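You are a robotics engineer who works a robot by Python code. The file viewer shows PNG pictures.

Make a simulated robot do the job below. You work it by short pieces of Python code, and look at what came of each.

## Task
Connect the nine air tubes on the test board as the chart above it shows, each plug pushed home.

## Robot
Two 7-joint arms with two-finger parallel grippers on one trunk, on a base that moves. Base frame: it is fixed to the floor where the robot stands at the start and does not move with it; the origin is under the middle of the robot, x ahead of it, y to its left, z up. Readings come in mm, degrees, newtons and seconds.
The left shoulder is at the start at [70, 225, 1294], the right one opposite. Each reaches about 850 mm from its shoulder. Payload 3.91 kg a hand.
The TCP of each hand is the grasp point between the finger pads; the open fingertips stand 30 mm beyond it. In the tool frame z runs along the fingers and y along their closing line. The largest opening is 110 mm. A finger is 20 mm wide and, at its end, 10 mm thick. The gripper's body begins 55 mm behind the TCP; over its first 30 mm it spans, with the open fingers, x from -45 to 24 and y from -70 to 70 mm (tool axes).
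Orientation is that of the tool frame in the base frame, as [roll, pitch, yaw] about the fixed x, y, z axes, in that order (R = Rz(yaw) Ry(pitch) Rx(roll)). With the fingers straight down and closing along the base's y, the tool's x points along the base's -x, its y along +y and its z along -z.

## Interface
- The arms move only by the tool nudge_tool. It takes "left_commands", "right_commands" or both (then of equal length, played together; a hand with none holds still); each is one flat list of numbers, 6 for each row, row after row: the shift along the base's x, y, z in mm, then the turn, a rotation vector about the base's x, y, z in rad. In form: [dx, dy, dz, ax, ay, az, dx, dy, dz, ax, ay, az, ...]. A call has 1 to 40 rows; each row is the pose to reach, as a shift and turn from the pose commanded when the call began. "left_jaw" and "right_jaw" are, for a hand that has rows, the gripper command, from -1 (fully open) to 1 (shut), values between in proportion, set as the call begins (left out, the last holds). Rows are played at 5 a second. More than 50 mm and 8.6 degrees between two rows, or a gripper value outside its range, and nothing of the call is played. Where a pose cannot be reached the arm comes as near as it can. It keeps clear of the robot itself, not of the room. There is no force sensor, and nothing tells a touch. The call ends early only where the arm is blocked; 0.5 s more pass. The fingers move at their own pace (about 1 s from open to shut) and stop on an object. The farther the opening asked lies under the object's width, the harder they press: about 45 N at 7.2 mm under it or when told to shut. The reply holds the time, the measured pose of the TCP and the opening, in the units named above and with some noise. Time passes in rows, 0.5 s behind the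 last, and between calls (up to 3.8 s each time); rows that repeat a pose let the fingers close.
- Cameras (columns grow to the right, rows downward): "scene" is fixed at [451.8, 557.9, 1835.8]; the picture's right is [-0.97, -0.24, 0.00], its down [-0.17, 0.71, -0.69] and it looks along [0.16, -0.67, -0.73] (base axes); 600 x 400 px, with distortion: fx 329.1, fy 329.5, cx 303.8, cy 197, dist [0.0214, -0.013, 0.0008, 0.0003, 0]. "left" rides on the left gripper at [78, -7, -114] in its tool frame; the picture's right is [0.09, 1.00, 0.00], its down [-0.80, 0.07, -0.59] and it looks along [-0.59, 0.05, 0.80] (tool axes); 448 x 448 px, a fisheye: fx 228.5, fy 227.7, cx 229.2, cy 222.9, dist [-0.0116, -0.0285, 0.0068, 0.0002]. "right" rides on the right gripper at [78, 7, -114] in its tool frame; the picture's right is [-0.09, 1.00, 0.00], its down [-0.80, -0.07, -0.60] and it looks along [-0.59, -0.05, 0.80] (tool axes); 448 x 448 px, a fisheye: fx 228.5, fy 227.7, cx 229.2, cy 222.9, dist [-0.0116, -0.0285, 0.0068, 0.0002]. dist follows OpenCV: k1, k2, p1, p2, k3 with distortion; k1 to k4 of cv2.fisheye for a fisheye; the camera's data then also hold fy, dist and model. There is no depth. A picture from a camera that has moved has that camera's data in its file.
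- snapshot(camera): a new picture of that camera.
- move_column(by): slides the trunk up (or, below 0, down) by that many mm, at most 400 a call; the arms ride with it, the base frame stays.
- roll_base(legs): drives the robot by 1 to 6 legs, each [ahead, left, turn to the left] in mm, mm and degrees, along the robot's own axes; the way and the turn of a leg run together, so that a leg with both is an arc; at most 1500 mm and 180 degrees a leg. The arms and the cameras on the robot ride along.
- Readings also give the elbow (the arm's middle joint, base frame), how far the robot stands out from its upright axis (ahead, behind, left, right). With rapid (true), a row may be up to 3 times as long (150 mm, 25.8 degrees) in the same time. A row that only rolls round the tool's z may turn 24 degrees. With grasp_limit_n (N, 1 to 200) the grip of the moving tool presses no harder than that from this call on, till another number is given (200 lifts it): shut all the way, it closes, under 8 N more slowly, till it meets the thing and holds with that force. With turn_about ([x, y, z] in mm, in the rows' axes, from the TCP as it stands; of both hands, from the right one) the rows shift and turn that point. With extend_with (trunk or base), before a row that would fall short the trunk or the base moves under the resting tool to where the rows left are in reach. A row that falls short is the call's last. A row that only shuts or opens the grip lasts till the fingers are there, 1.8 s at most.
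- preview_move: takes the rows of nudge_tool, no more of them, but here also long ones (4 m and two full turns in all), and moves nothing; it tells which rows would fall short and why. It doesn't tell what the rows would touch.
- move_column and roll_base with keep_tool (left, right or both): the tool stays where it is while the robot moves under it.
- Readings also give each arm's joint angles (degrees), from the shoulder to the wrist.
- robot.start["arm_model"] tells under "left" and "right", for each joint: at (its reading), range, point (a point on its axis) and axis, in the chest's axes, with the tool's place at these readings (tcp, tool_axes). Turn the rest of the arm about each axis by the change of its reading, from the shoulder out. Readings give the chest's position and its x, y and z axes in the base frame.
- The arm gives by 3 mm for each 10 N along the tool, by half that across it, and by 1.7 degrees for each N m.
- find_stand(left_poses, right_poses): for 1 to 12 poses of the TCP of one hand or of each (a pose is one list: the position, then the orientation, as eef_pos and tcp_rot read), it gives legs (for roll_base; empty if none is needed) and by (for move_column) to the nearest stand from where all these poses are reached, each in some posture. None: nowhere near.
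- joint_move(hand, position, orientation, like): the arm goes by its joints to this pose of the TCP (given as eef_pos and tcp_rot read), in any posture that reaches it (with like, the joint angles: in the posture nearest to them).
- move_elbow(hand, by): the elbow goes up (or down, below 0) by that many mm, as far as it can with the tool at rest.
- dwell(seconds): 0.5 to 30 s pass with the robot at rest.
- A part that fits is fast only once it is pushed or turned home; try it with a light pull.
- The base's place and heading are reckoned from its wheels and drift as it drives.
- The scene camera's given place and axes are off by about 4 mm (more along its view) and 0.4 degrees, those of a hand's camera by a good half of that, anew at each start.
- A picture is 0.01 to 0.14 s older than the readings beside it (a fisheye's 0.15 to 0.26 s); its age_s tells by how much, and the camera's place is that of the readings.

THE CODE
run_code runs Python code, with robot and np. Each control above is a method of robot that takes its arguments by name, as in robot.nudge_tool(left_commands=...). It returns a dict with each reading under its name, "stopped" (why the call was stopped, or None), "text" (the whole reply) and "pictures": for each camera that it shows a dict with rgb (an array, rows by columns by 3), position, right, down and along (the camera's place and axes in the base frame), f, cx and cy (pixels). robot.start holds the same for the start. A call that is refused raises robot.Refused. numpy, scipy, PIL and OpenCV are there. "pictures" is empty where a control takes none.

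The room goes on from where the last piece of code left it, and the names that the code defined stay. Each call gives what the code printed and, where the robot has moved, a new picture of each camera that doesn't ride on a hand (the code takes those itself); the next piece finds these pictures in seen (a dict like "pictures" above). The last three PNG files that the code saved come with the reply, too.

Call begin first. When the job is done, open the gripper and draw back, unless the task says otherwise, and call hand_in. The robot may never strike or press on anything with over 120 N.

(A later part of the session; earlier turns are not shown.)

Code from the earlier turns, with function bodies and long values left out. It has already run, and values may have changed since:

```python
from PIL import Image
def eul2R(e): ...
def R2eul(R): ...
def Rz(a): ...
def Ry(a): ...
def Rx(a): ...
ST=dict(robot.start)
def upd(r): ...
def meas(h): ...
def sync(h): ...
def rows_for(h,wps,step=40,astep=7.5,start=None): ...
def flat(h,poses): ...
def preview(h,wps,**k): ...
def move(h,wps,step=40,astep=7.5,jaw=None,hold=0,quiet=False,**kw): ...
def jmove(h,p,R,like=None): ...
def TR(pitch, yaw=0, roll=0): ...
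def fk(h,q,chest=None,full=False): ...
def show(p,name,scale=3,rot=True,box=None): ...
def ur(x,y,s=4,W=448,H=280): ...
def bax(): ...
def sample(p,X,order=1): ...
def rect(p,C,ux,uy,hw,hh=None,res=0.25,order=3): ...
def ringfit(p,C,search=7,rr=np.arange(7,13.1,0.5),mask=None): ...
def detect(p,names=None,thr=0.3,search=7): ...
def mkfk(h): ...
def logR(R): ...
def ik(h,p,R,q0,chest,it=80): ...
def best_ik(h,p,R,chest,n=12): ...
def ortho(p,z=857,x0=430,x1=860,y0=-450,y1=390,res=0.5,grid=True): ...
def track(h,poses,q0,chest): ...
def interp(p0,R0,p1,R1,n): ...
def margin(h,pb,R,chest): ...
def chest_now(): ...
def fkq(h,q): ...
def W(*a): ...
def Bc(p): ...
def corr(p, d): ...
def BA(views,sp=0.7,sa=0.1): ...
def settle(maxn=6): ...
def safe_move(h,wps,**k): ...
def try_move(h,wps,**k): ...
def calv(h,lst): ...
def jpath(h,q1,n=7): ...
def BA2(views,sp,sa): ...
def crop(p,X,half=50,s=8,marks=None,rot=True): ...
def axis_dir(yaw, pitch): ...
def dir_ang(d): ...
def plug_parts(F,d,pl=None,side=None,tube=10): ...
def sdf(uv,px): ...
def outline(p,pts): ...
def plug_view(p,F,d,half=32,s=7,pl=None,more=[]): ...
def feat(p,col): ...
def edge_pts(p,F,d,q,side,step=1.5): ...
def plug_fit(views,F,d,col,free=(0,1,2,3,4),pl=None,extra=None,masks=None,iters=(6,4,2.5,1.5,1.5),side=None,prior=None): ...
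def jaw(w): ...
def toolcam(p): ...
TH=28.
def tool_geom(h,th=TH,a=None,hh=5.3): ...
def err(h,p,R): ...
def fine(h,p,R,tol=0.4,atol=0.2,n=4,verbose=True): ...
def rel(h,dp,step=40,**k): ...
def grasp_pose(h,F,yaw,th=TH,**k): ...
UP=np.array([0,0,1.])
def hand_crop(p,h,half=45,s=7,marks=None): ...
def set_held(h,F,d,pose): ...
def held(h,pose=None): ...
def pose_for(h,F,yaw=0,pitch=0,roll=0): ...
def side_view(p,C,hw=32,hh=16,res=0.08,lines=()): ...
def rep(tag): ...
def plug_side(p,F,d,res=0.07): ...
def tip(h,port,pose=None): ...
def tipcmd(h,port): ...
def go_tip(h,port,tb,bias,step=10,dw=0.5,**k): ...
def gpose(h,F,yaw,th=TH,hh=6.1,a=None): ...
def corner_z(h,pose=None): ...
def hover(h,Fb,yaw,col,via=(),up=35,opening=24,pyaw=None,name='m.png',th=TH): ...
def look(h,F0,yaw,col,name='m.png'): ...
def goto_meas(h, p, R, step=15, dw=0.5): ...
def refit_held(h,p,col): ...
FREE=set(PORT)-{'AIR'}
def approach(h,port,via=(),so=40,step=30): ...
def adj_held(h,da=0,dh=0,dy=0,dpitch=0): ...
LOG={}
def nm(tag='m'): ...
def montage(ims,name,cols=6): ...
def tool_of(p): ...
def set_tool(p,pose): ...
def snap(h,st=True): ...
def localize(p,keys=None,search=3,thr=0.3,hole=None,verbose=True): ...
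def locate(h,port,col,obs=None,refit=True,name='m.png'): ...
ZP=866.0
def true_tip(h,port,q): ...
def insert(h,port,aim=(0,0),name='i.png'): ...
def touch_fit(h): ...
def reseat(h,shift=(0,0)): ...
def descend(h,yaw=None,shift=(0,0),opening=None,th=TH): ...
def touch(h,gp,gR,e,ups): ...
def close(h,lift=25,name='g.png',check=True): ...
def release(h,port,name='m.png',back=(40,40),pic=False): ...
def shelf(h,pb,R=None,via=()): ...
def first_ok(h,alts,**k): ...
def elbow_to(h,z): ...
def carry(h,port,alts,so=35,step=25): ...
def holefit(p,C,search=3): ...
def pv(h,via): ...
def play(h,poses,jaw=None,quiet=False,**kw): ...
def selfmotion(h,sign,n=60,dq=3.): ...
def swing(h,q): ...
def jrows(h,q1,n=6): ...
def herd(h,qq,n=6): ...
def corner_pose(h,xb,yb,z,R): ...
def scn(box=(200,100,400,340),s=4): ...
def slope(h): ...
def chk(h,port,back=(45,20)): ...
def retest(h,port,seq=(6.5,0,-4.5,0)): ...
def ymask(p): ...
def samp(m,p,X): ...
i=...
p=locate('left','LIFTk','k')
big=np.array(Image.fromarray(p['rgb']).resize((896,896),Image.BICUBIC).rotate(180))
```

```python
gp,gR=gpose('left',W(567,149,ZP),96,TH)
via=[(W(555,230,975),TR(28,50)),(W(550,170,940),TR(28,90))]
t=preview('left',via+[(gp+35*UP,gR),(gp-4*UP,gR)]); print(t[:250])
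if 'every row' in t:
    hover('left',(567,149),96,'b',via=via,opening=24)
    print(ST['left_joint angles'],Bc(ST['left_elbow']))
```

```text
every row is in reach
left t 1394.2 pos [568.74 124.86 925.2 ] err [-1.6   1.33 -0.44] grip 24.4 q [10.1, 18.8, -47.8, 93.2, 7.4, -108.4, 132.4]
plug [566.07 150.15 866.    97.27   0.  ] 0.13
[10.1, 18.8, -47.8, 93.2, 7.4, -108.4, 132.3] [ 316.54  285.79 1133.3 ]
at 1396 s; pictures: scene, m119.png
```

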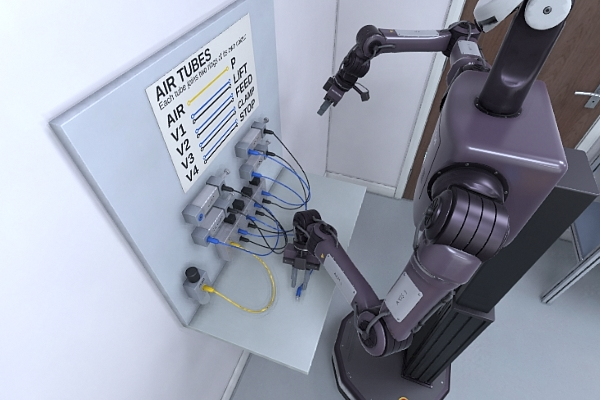

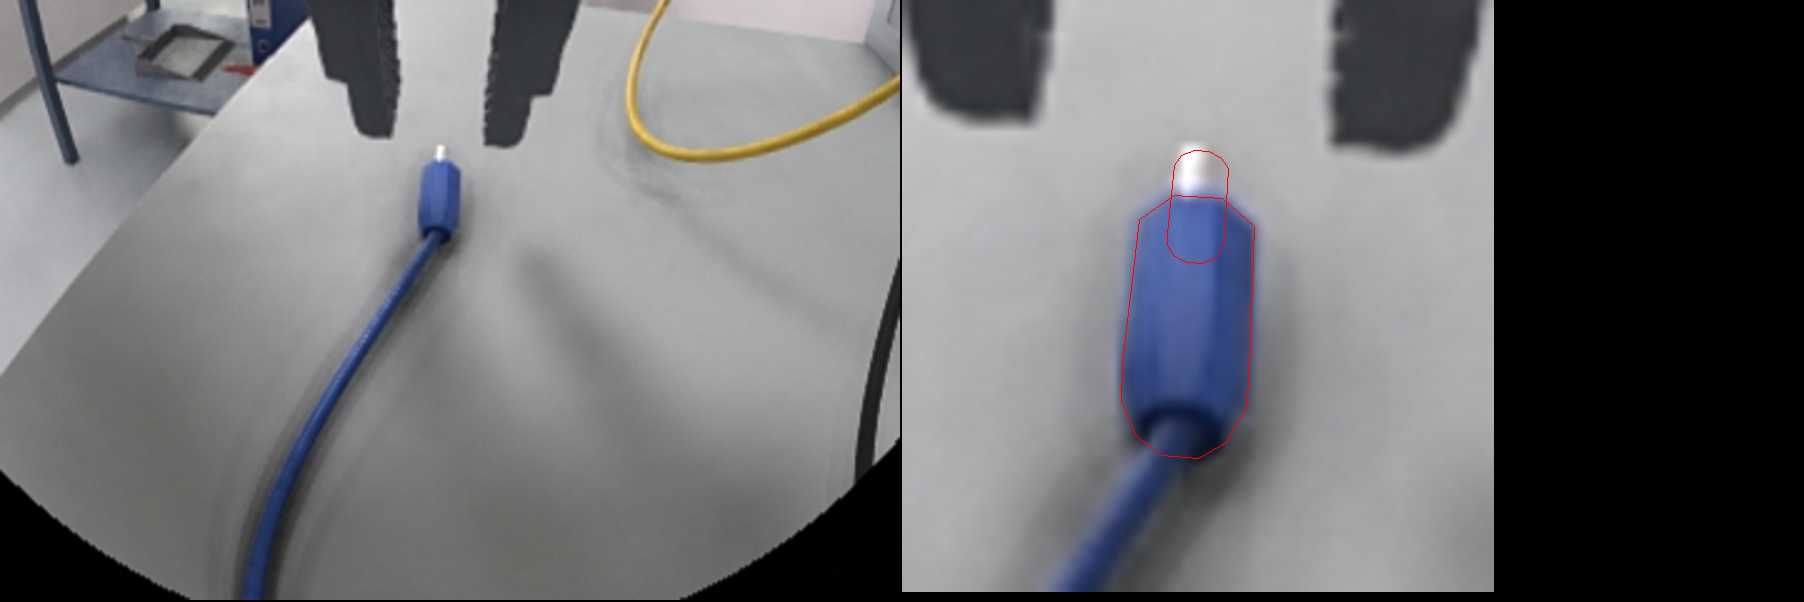

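```python
if descend('left'):
    close('left',lift=20)
    first_ok('left',[pv('left',[(560,210,895,80),(570,250,945,40),(595,235,1000,5)])],step=14,astep=6)
    print(slope('left'),ST['left_joint angles'],Bc(ST['left_elbow']))
```

```text
corner z [862.07 861.17 860.19 860.09] xy err [ 1.3  -0.28]
plug [566.38 151.42 865.71  97.93   0.  ] in tool: a 24.4 y 1.6 fit 0.12
grip 11.5 11.5
axial refit 0.2 a 24.6
left t 1414.3 pos [ 565.21  233.75 1025.9 ] err [-0.08  2.01  1.  ] grip 11.5 q [-24.4, 37.8, 1.9, 129.6, -51.2, -62.7, 82.9]
[27.5 40.9 31.8] [-24.4, 37.8, 1.9, 129.6, -51.2, -62.7, 82.9] [ 176.34  387.6  1192.6 ]
at 1414 s; pictures: scene, g120.png
```

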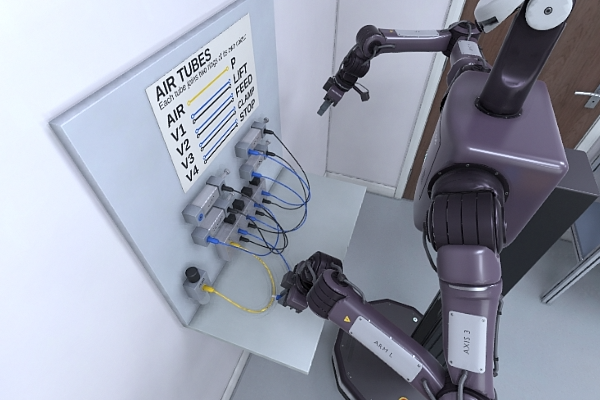

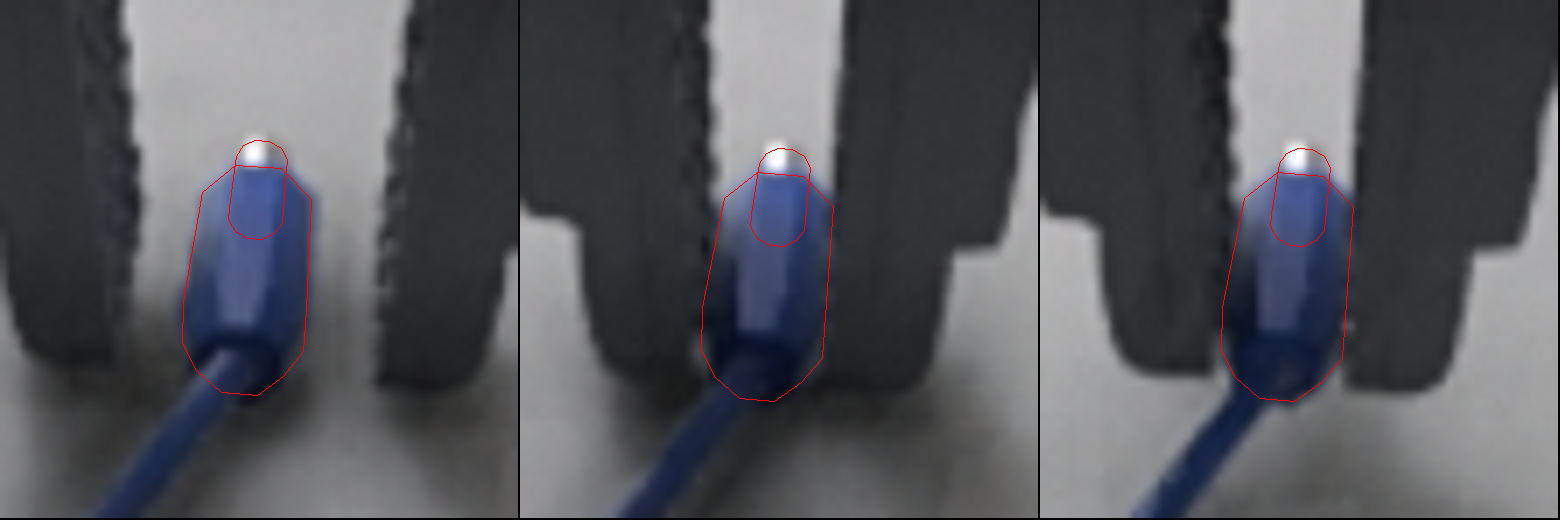

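```python
elbow_to('left',1320)
first_ok('left',[pv('left',[(630,210,1110,0,5),(690,198,1185,0,5)]),pv('left',[(630,210,1110,-10,20),(690,198,1185,-5,15)])],step=15,astep=6)
p=snap('left'); pr=snap('right',False)
montage([np.array(Image.fromarray(p['rgb']).resize((896,896),Image.BICUBIC).rotate(180)),np.array(Image.fromarray(pr['rgb']).resize((896,896),Image.BICUBIC).rotate(180))],'s.png',2)
```

```text
elbow None [7.8, 73.0, -41.2, 130.1, -43.6, -51.9, 116.1] [ 284.51  486.06 1316.2 ]
left t 1419.7 pos [ 657.27  201.25 1207.9 ] err [-0.8  3.9  0.7] grip 11.5 q [74.4, 64.4, -67.4, 129.4, -84.2, -29.8, 149.5]
at 1421 s; pictures: scene, s121.png
```

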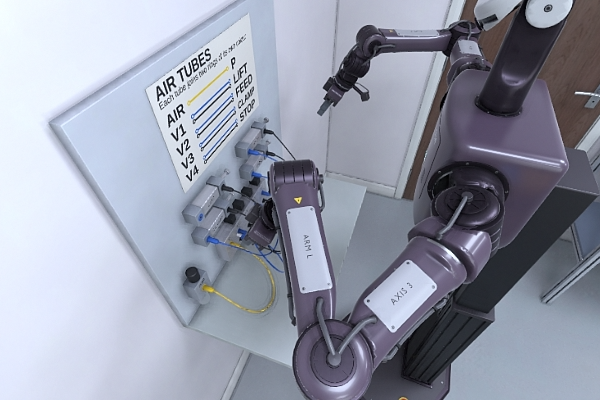

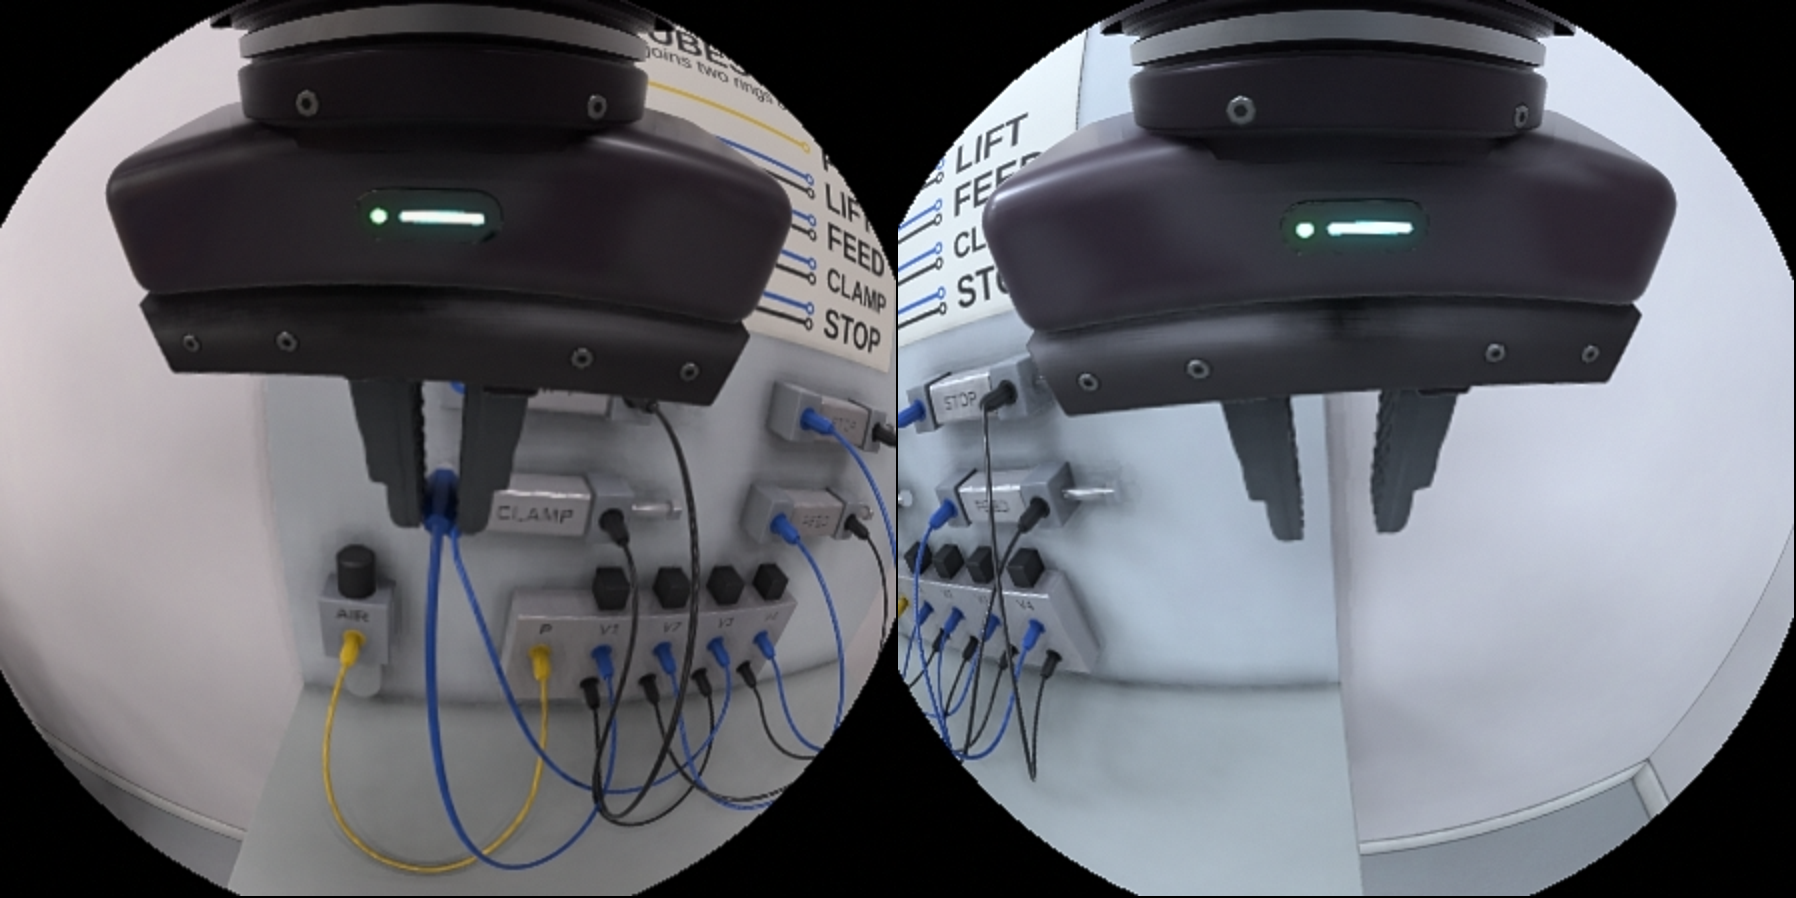

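```python
elbow_to('left',1440)
i=carry('left','LIFTb',[[(730,195,1205,0,0)]],so=32,step=16)
print(i,ST['left_joint angles'],Bc(ST['left_elbow']))
p=locate('left','LIFTb','b')
chk('left','LIFTb')
```

```text
elbow None [100.9, 65.5, -98.0, 130.3, -73.2, -25.7, 151.9] [ 393.51  466.55 1443.7 ]
left t 1423.7 pos [ 741.43  196.63 1230.7 ] err [1.39 1.85 0.6 ] grip 11.5 q [101.4, 53.6, -94.7, 108.4, -75.2, -15.7, 143.4]
0 [101.4, 53.6, -94.7, 108.4, -75.2, -15.7, 143.4] [ 446.74  429.42 1456.8 ]
axial refit -0.2 a 24.4
loc left ['LIFTb'] shift [0.08 0.54 0.19] [-0.01  0.01 -0.  ] res 0.0
OFF [-0.4   0.37  0.24] tip [-18.14   0.95  -0.21] [-0.1  0.3]
every row is in reach
at 1425 s; pictures: scene, m122.png
```

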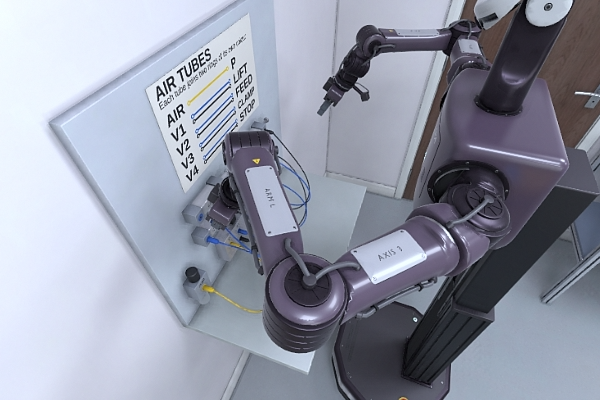

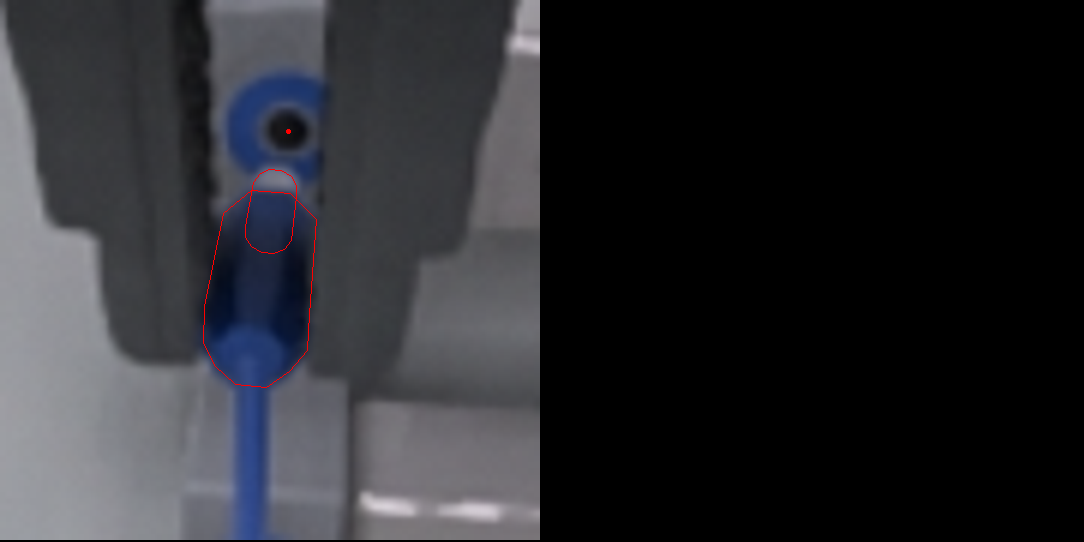

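```python
if insert('left','LIFTb'):
    release('left','LIFTb',pic=True,back=(45,20))
print(FREE)
for k,v in LOG.items(): print(k,np.round(v['home'][0],1),np.round(v['pull'][0],1),np.round(v['log'],1))
```

```text
fix ['LIFTb'] [-17.47  -0.36   0.31] [ 0.99  0.21 -0.15]
 fix ['LIFTb'] [-14.59  -0.5    0.3 ] [ 0.39 -0.29  0.16]
 fix ['LIFTb'] [-11.76   1.02  -0.87] [-0.07  0.99 -0.87]
enter 0 [(-3.9, 0.9, -1.5), (-0.9, -0.2, -0.3), (3.1, 0.6, -0.9), (3.4, 0.7, -0.6), (6.6, 0.2, -0.9)]
push [ 6.8  8.5 11.7 12.5 12.4] at [12.44 -0.3  -0.71] grip 11.5
pull [12.38 -0.32 -0.62]
GOOD
set()
P 14.9 14.9 [ 6.7  8.6 10.  14.9 14.9]
V1k 11.7 11.6 [ 7.6  8.4 12.2 11.7 11.7]
V3k 14.4 14.3 [ 8.3  9.7 10.9 14.2 14.3 14.4]
V3b 13.7 13.7 [ 7.7  8.3 13.4 13.7 13.7]
V1b 14.4 14.3 [ 7.6  8.3  9.1 14.3 14.4 14.4]
V2k 12.8 12.7 [ 8.3  8.  12.7 12.7 12.8]
V2b 12.7 12.9 [ 8.1  7.7 11.6 12.7 12.7]
V4k 12.5 12.5 [ 6.9  8.9 13.2 12.6 12.5]
V4b 12.8 12.6 [ 7.1  7.8 11.6 12.7 12.8]
FEEDk 12.6 12.5 [ 7.6  9.2 12.4 12.6 12.6]
FEEDb 11.0 10.9 [ 7.1  8.3 10.9 11. ]
STOPb 13.2 12.2 [ 5.6  6.7  9.4 13.2 13.2]
STOPk 11.5 11.4 [ 6.9  6.8 11.4 11.5]
CLAMPb 13.9 13.8 [ 8.2  9.1 13.8 13.8 13.9]
CLAMPk 12.7 12.8 [ 8.2  8.7 12.7 12.8 12.7]
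LIFTk 13.3 13.2 [ 8.2  9.9 11.7 13.2 13.3]
LIFTb 12.4 12.4 [ 6.8  8.5 11.7 12.5 12.4]
at 1447 s; pictures: scene, i123.png, m124.png
```

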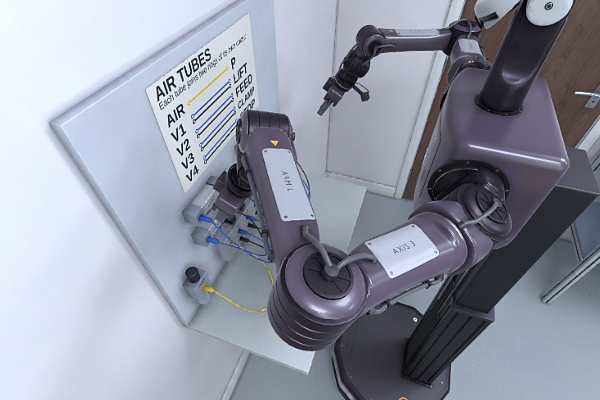

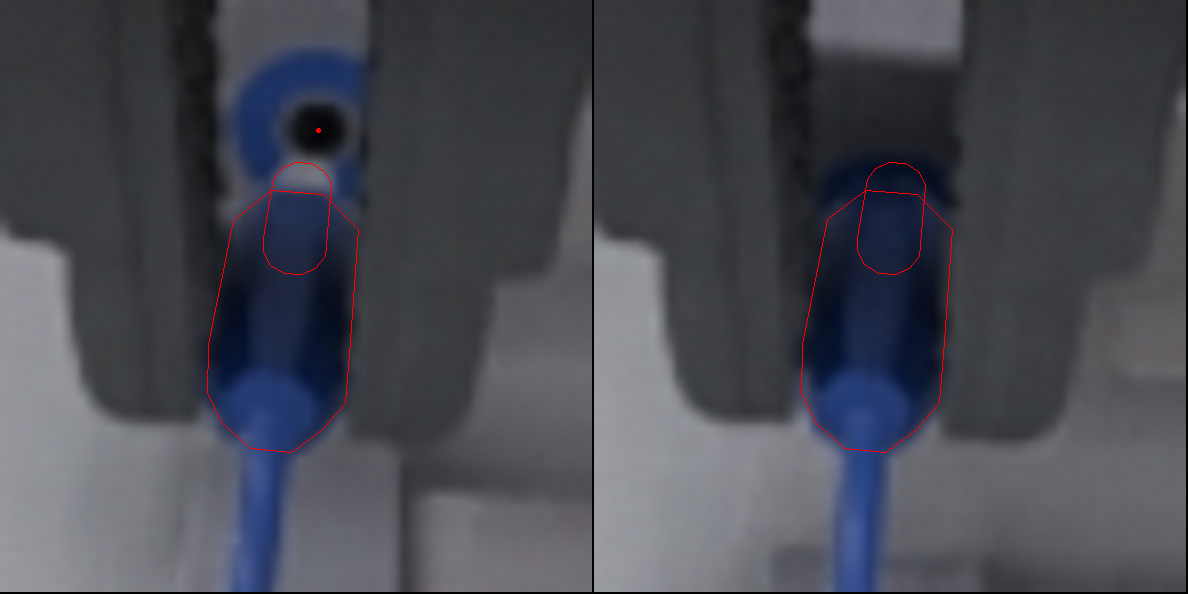

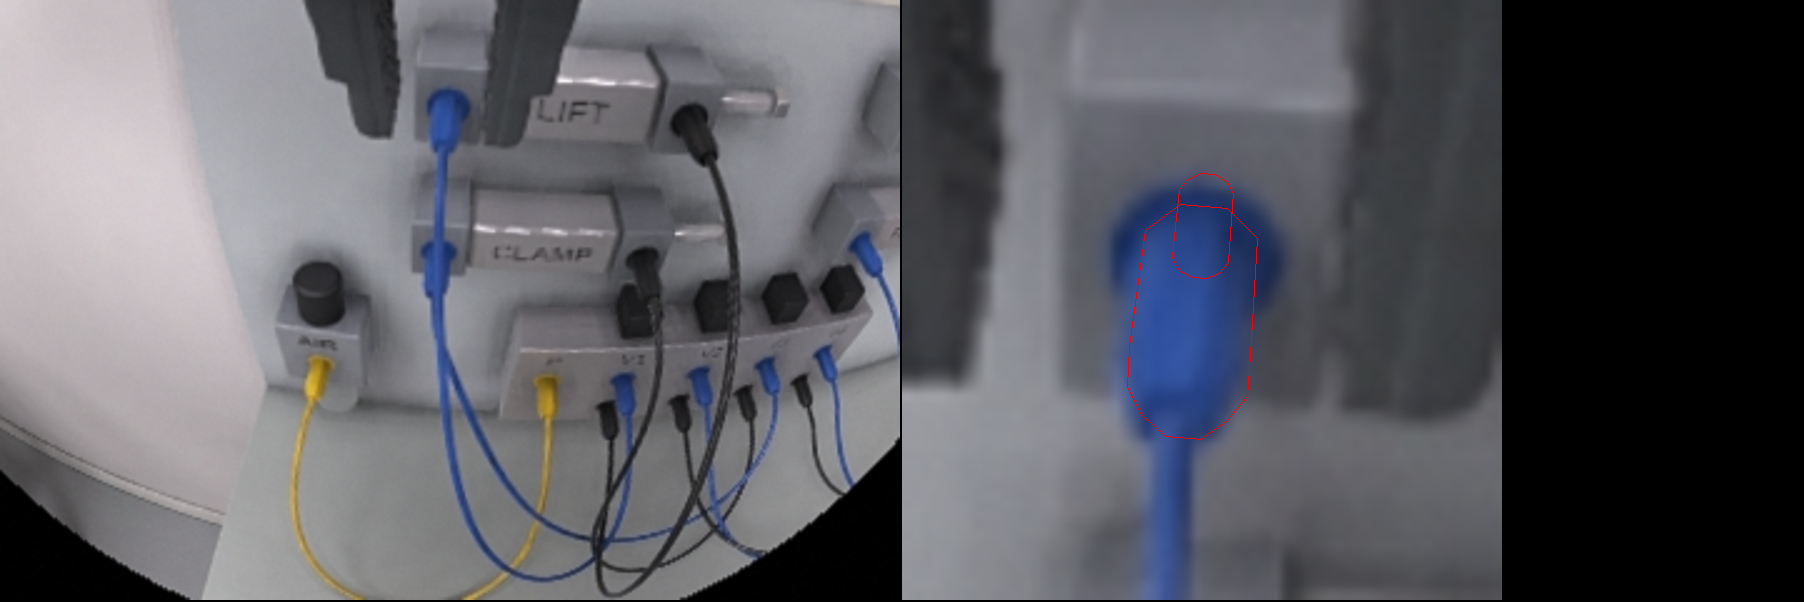

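```python
def bigv(p,box=(24,0,424,260),s=4):
    im=Image.fromarray(p['rgb']).crop(box); return np.array(im.resize((im.width*s,im.height*s),Image.BICUBIC).rotate(180))
first_ok('left',[[(W(680,280,1275),TR(35,-10)),(W(690,340,1230),TR(45,-55))]],step=30)
pl=snap('left'); Image.fromarray(bigv(pl)).save(nm('L'))
first_ok('right',[[(W(700,-330,1230),TR(45,55))]],step=30)
pr=snap('right'); Image.fromarray(bigv(pr)).save(nm('R'))
```

```text
left t 1450.2 pos [ 691.27  339.47 1229.2 ] err [ 1.27 -0.53 -0.8 ] grip 24.0 q [102.9, 88.4, -102.5, 100.7, -53.2, 29.0, 57.6]
right t 1453.2 pos [ 703.57 -328.92 1228.9 ] err [ 3.57  1.08 -1.1 ] grip 24.3 q [95.2, 82.9, -95.1, 104.8, -49.8, 23.4, 65.4]
at 1455 s; pictures: scene, L125.png, R126.png
```

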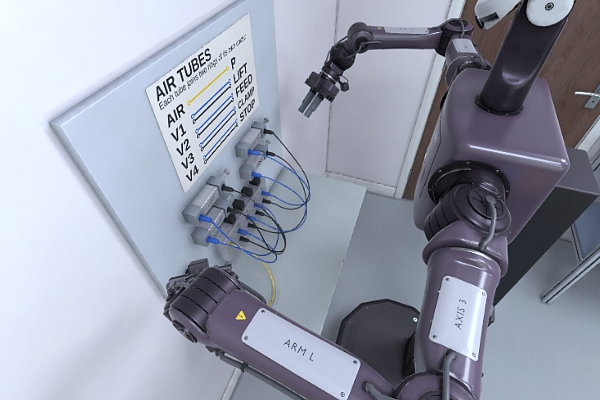

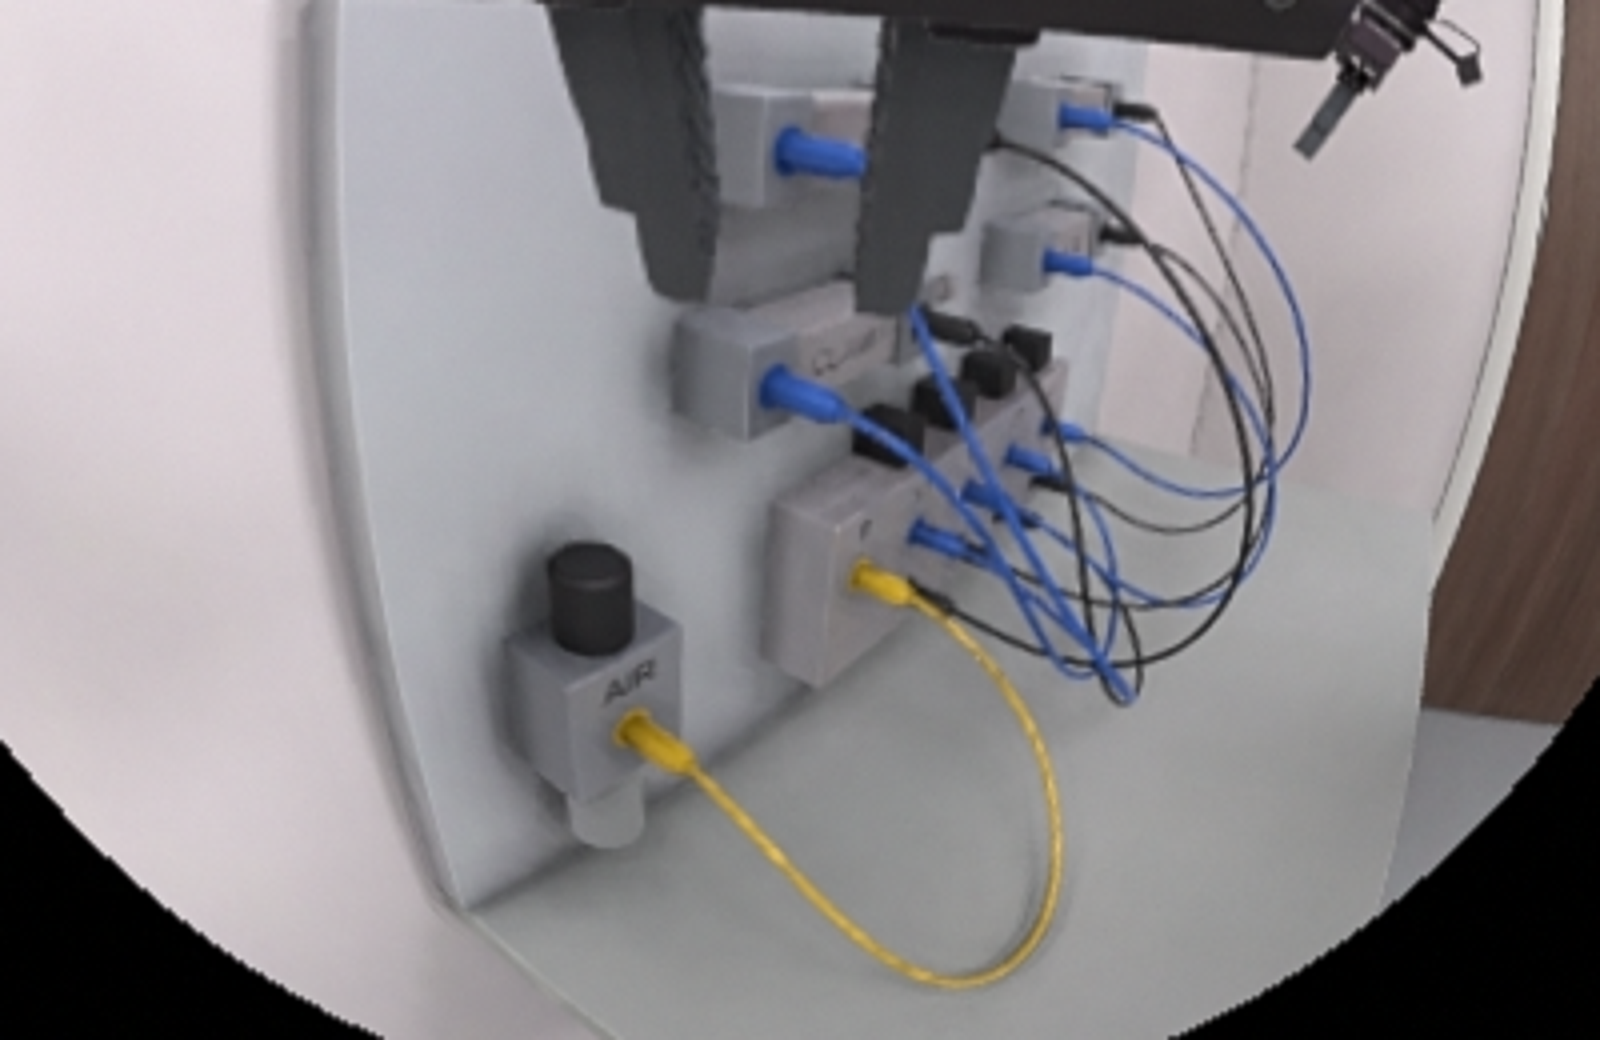

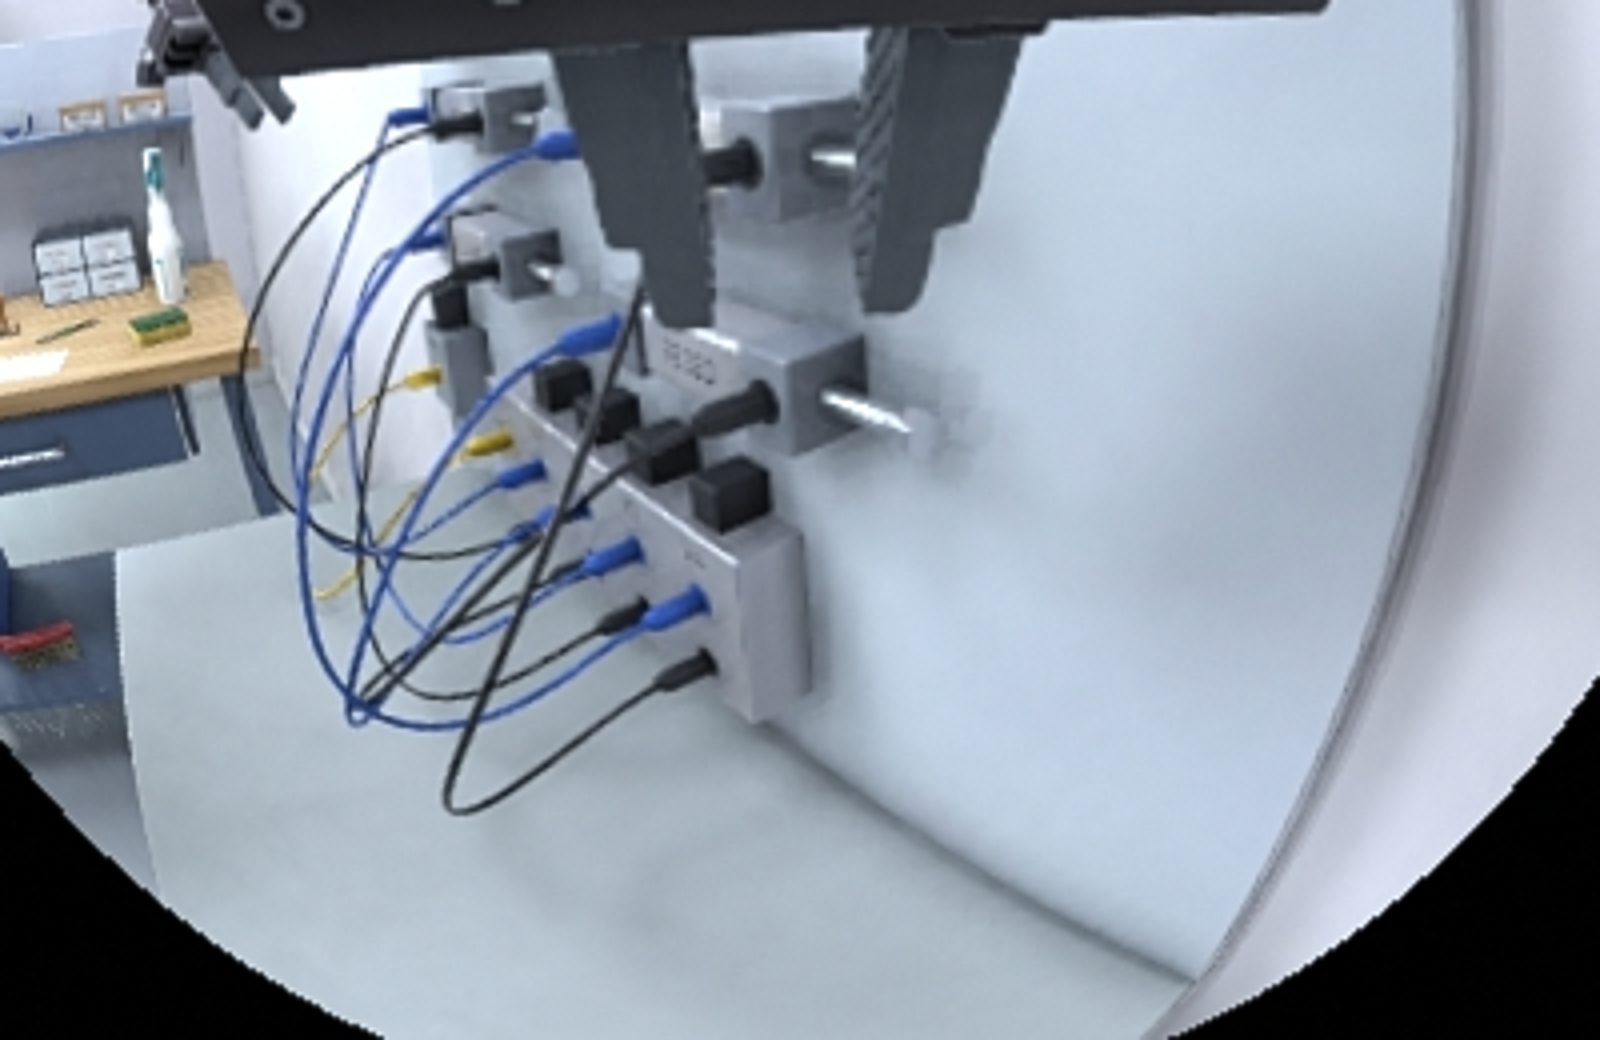

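```python
first_ok('left',[[(W(620,340,1200),TR(45,-25))]],step=30,jaw=-1)
first_ok('right',[[(W(620,-300,1220),TR(45,25)),(W(610,-120,1200),TR(50,8))],[(W(620,-300,1220),TR(45,25)),(W(620,-160,1200),TR(50,20))]],step=30,jaw=-1)
pr=snap('right'); Image.fromarray(bigv(pr,(44,0,404,240),5)).save(nm('R'))
first_ok('right',[[(W(620,-300,1200),TR(45,15)),(W(590,-400,1150),TR(35,0))]],step=30)
first_ok('left',[[(W(610,110,1200),TR(50,-8))],[(W(620,150,1200),TR(50,-20))]],step=30)
pl=snap('left'); Image.fromarray(bigv(pl,(44,0,404,240),5)).save(nm('L'))
first_ok('left',[[(W(620,300,1200),TR(45,-15)),(W(570,420,1130),TR(35,0))],[(W(620,300,1200),TR(45,-15)),(W(600,380,1130),TR(35,0))]],step=30)
ps=snap('scene'); Image.fromarray(ps['rgb']).crop((130,10,380,330)).resize((1250,1600),Image.BICUBIC).save(nm('S'))
print(ST['left_grip_width'],ST['right_grip_width'])
```

```text
left t 1456.3 pos [ 622.02  339.55 1201.5 ] err [ 2.02 -0.45  1.5 ] grip 110.0 q [108.4, 111.1, -111.3, 127.5, -45.8, -0.5, 79.7]
0 right hand would fall short: row 9 (row 9: joint 5, 7 at its end (1 is at the shoulder); short by 5.0 mm and 1.0 degrees; another posture of the arm reaches the last pose
right t 1458.6 pos [ 625.04 -157.89 1201.  ] err [5.04 2.11 1.  ] grip 110.0 q [89.1, 69.2, -100.6, 141.5, -41.5, -44.0, 121.1]
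right t 1462.3 pos [ 598.33 -399.16 1151.7 ] err [8.33 0.84 1.7 ] grip 110.0 q [89.2, 103.5, -100.4, 131.7, -48.3, -21.1, 108.9]
left t 1468.3 pos [ 609.37  106.53 1199.6 ] err [-0.63 -3.47 -0.4 ] grip 110.0 q [70.3, 52.8, -76.4, 141.8, -84.0, -58.1, 161.7]
left t 1472.8 pos [ 568.69  420.85 1129.2 ] err [-1.31  0.85 -0.8 ] grip 110.0 q [-38.9, 46.0, 48.7, 124.2, -70.8, -25.6, 80.3]
110.0 110.0
at 1474 s; pictures: scene, R127.png, L128.png, S129.png
```

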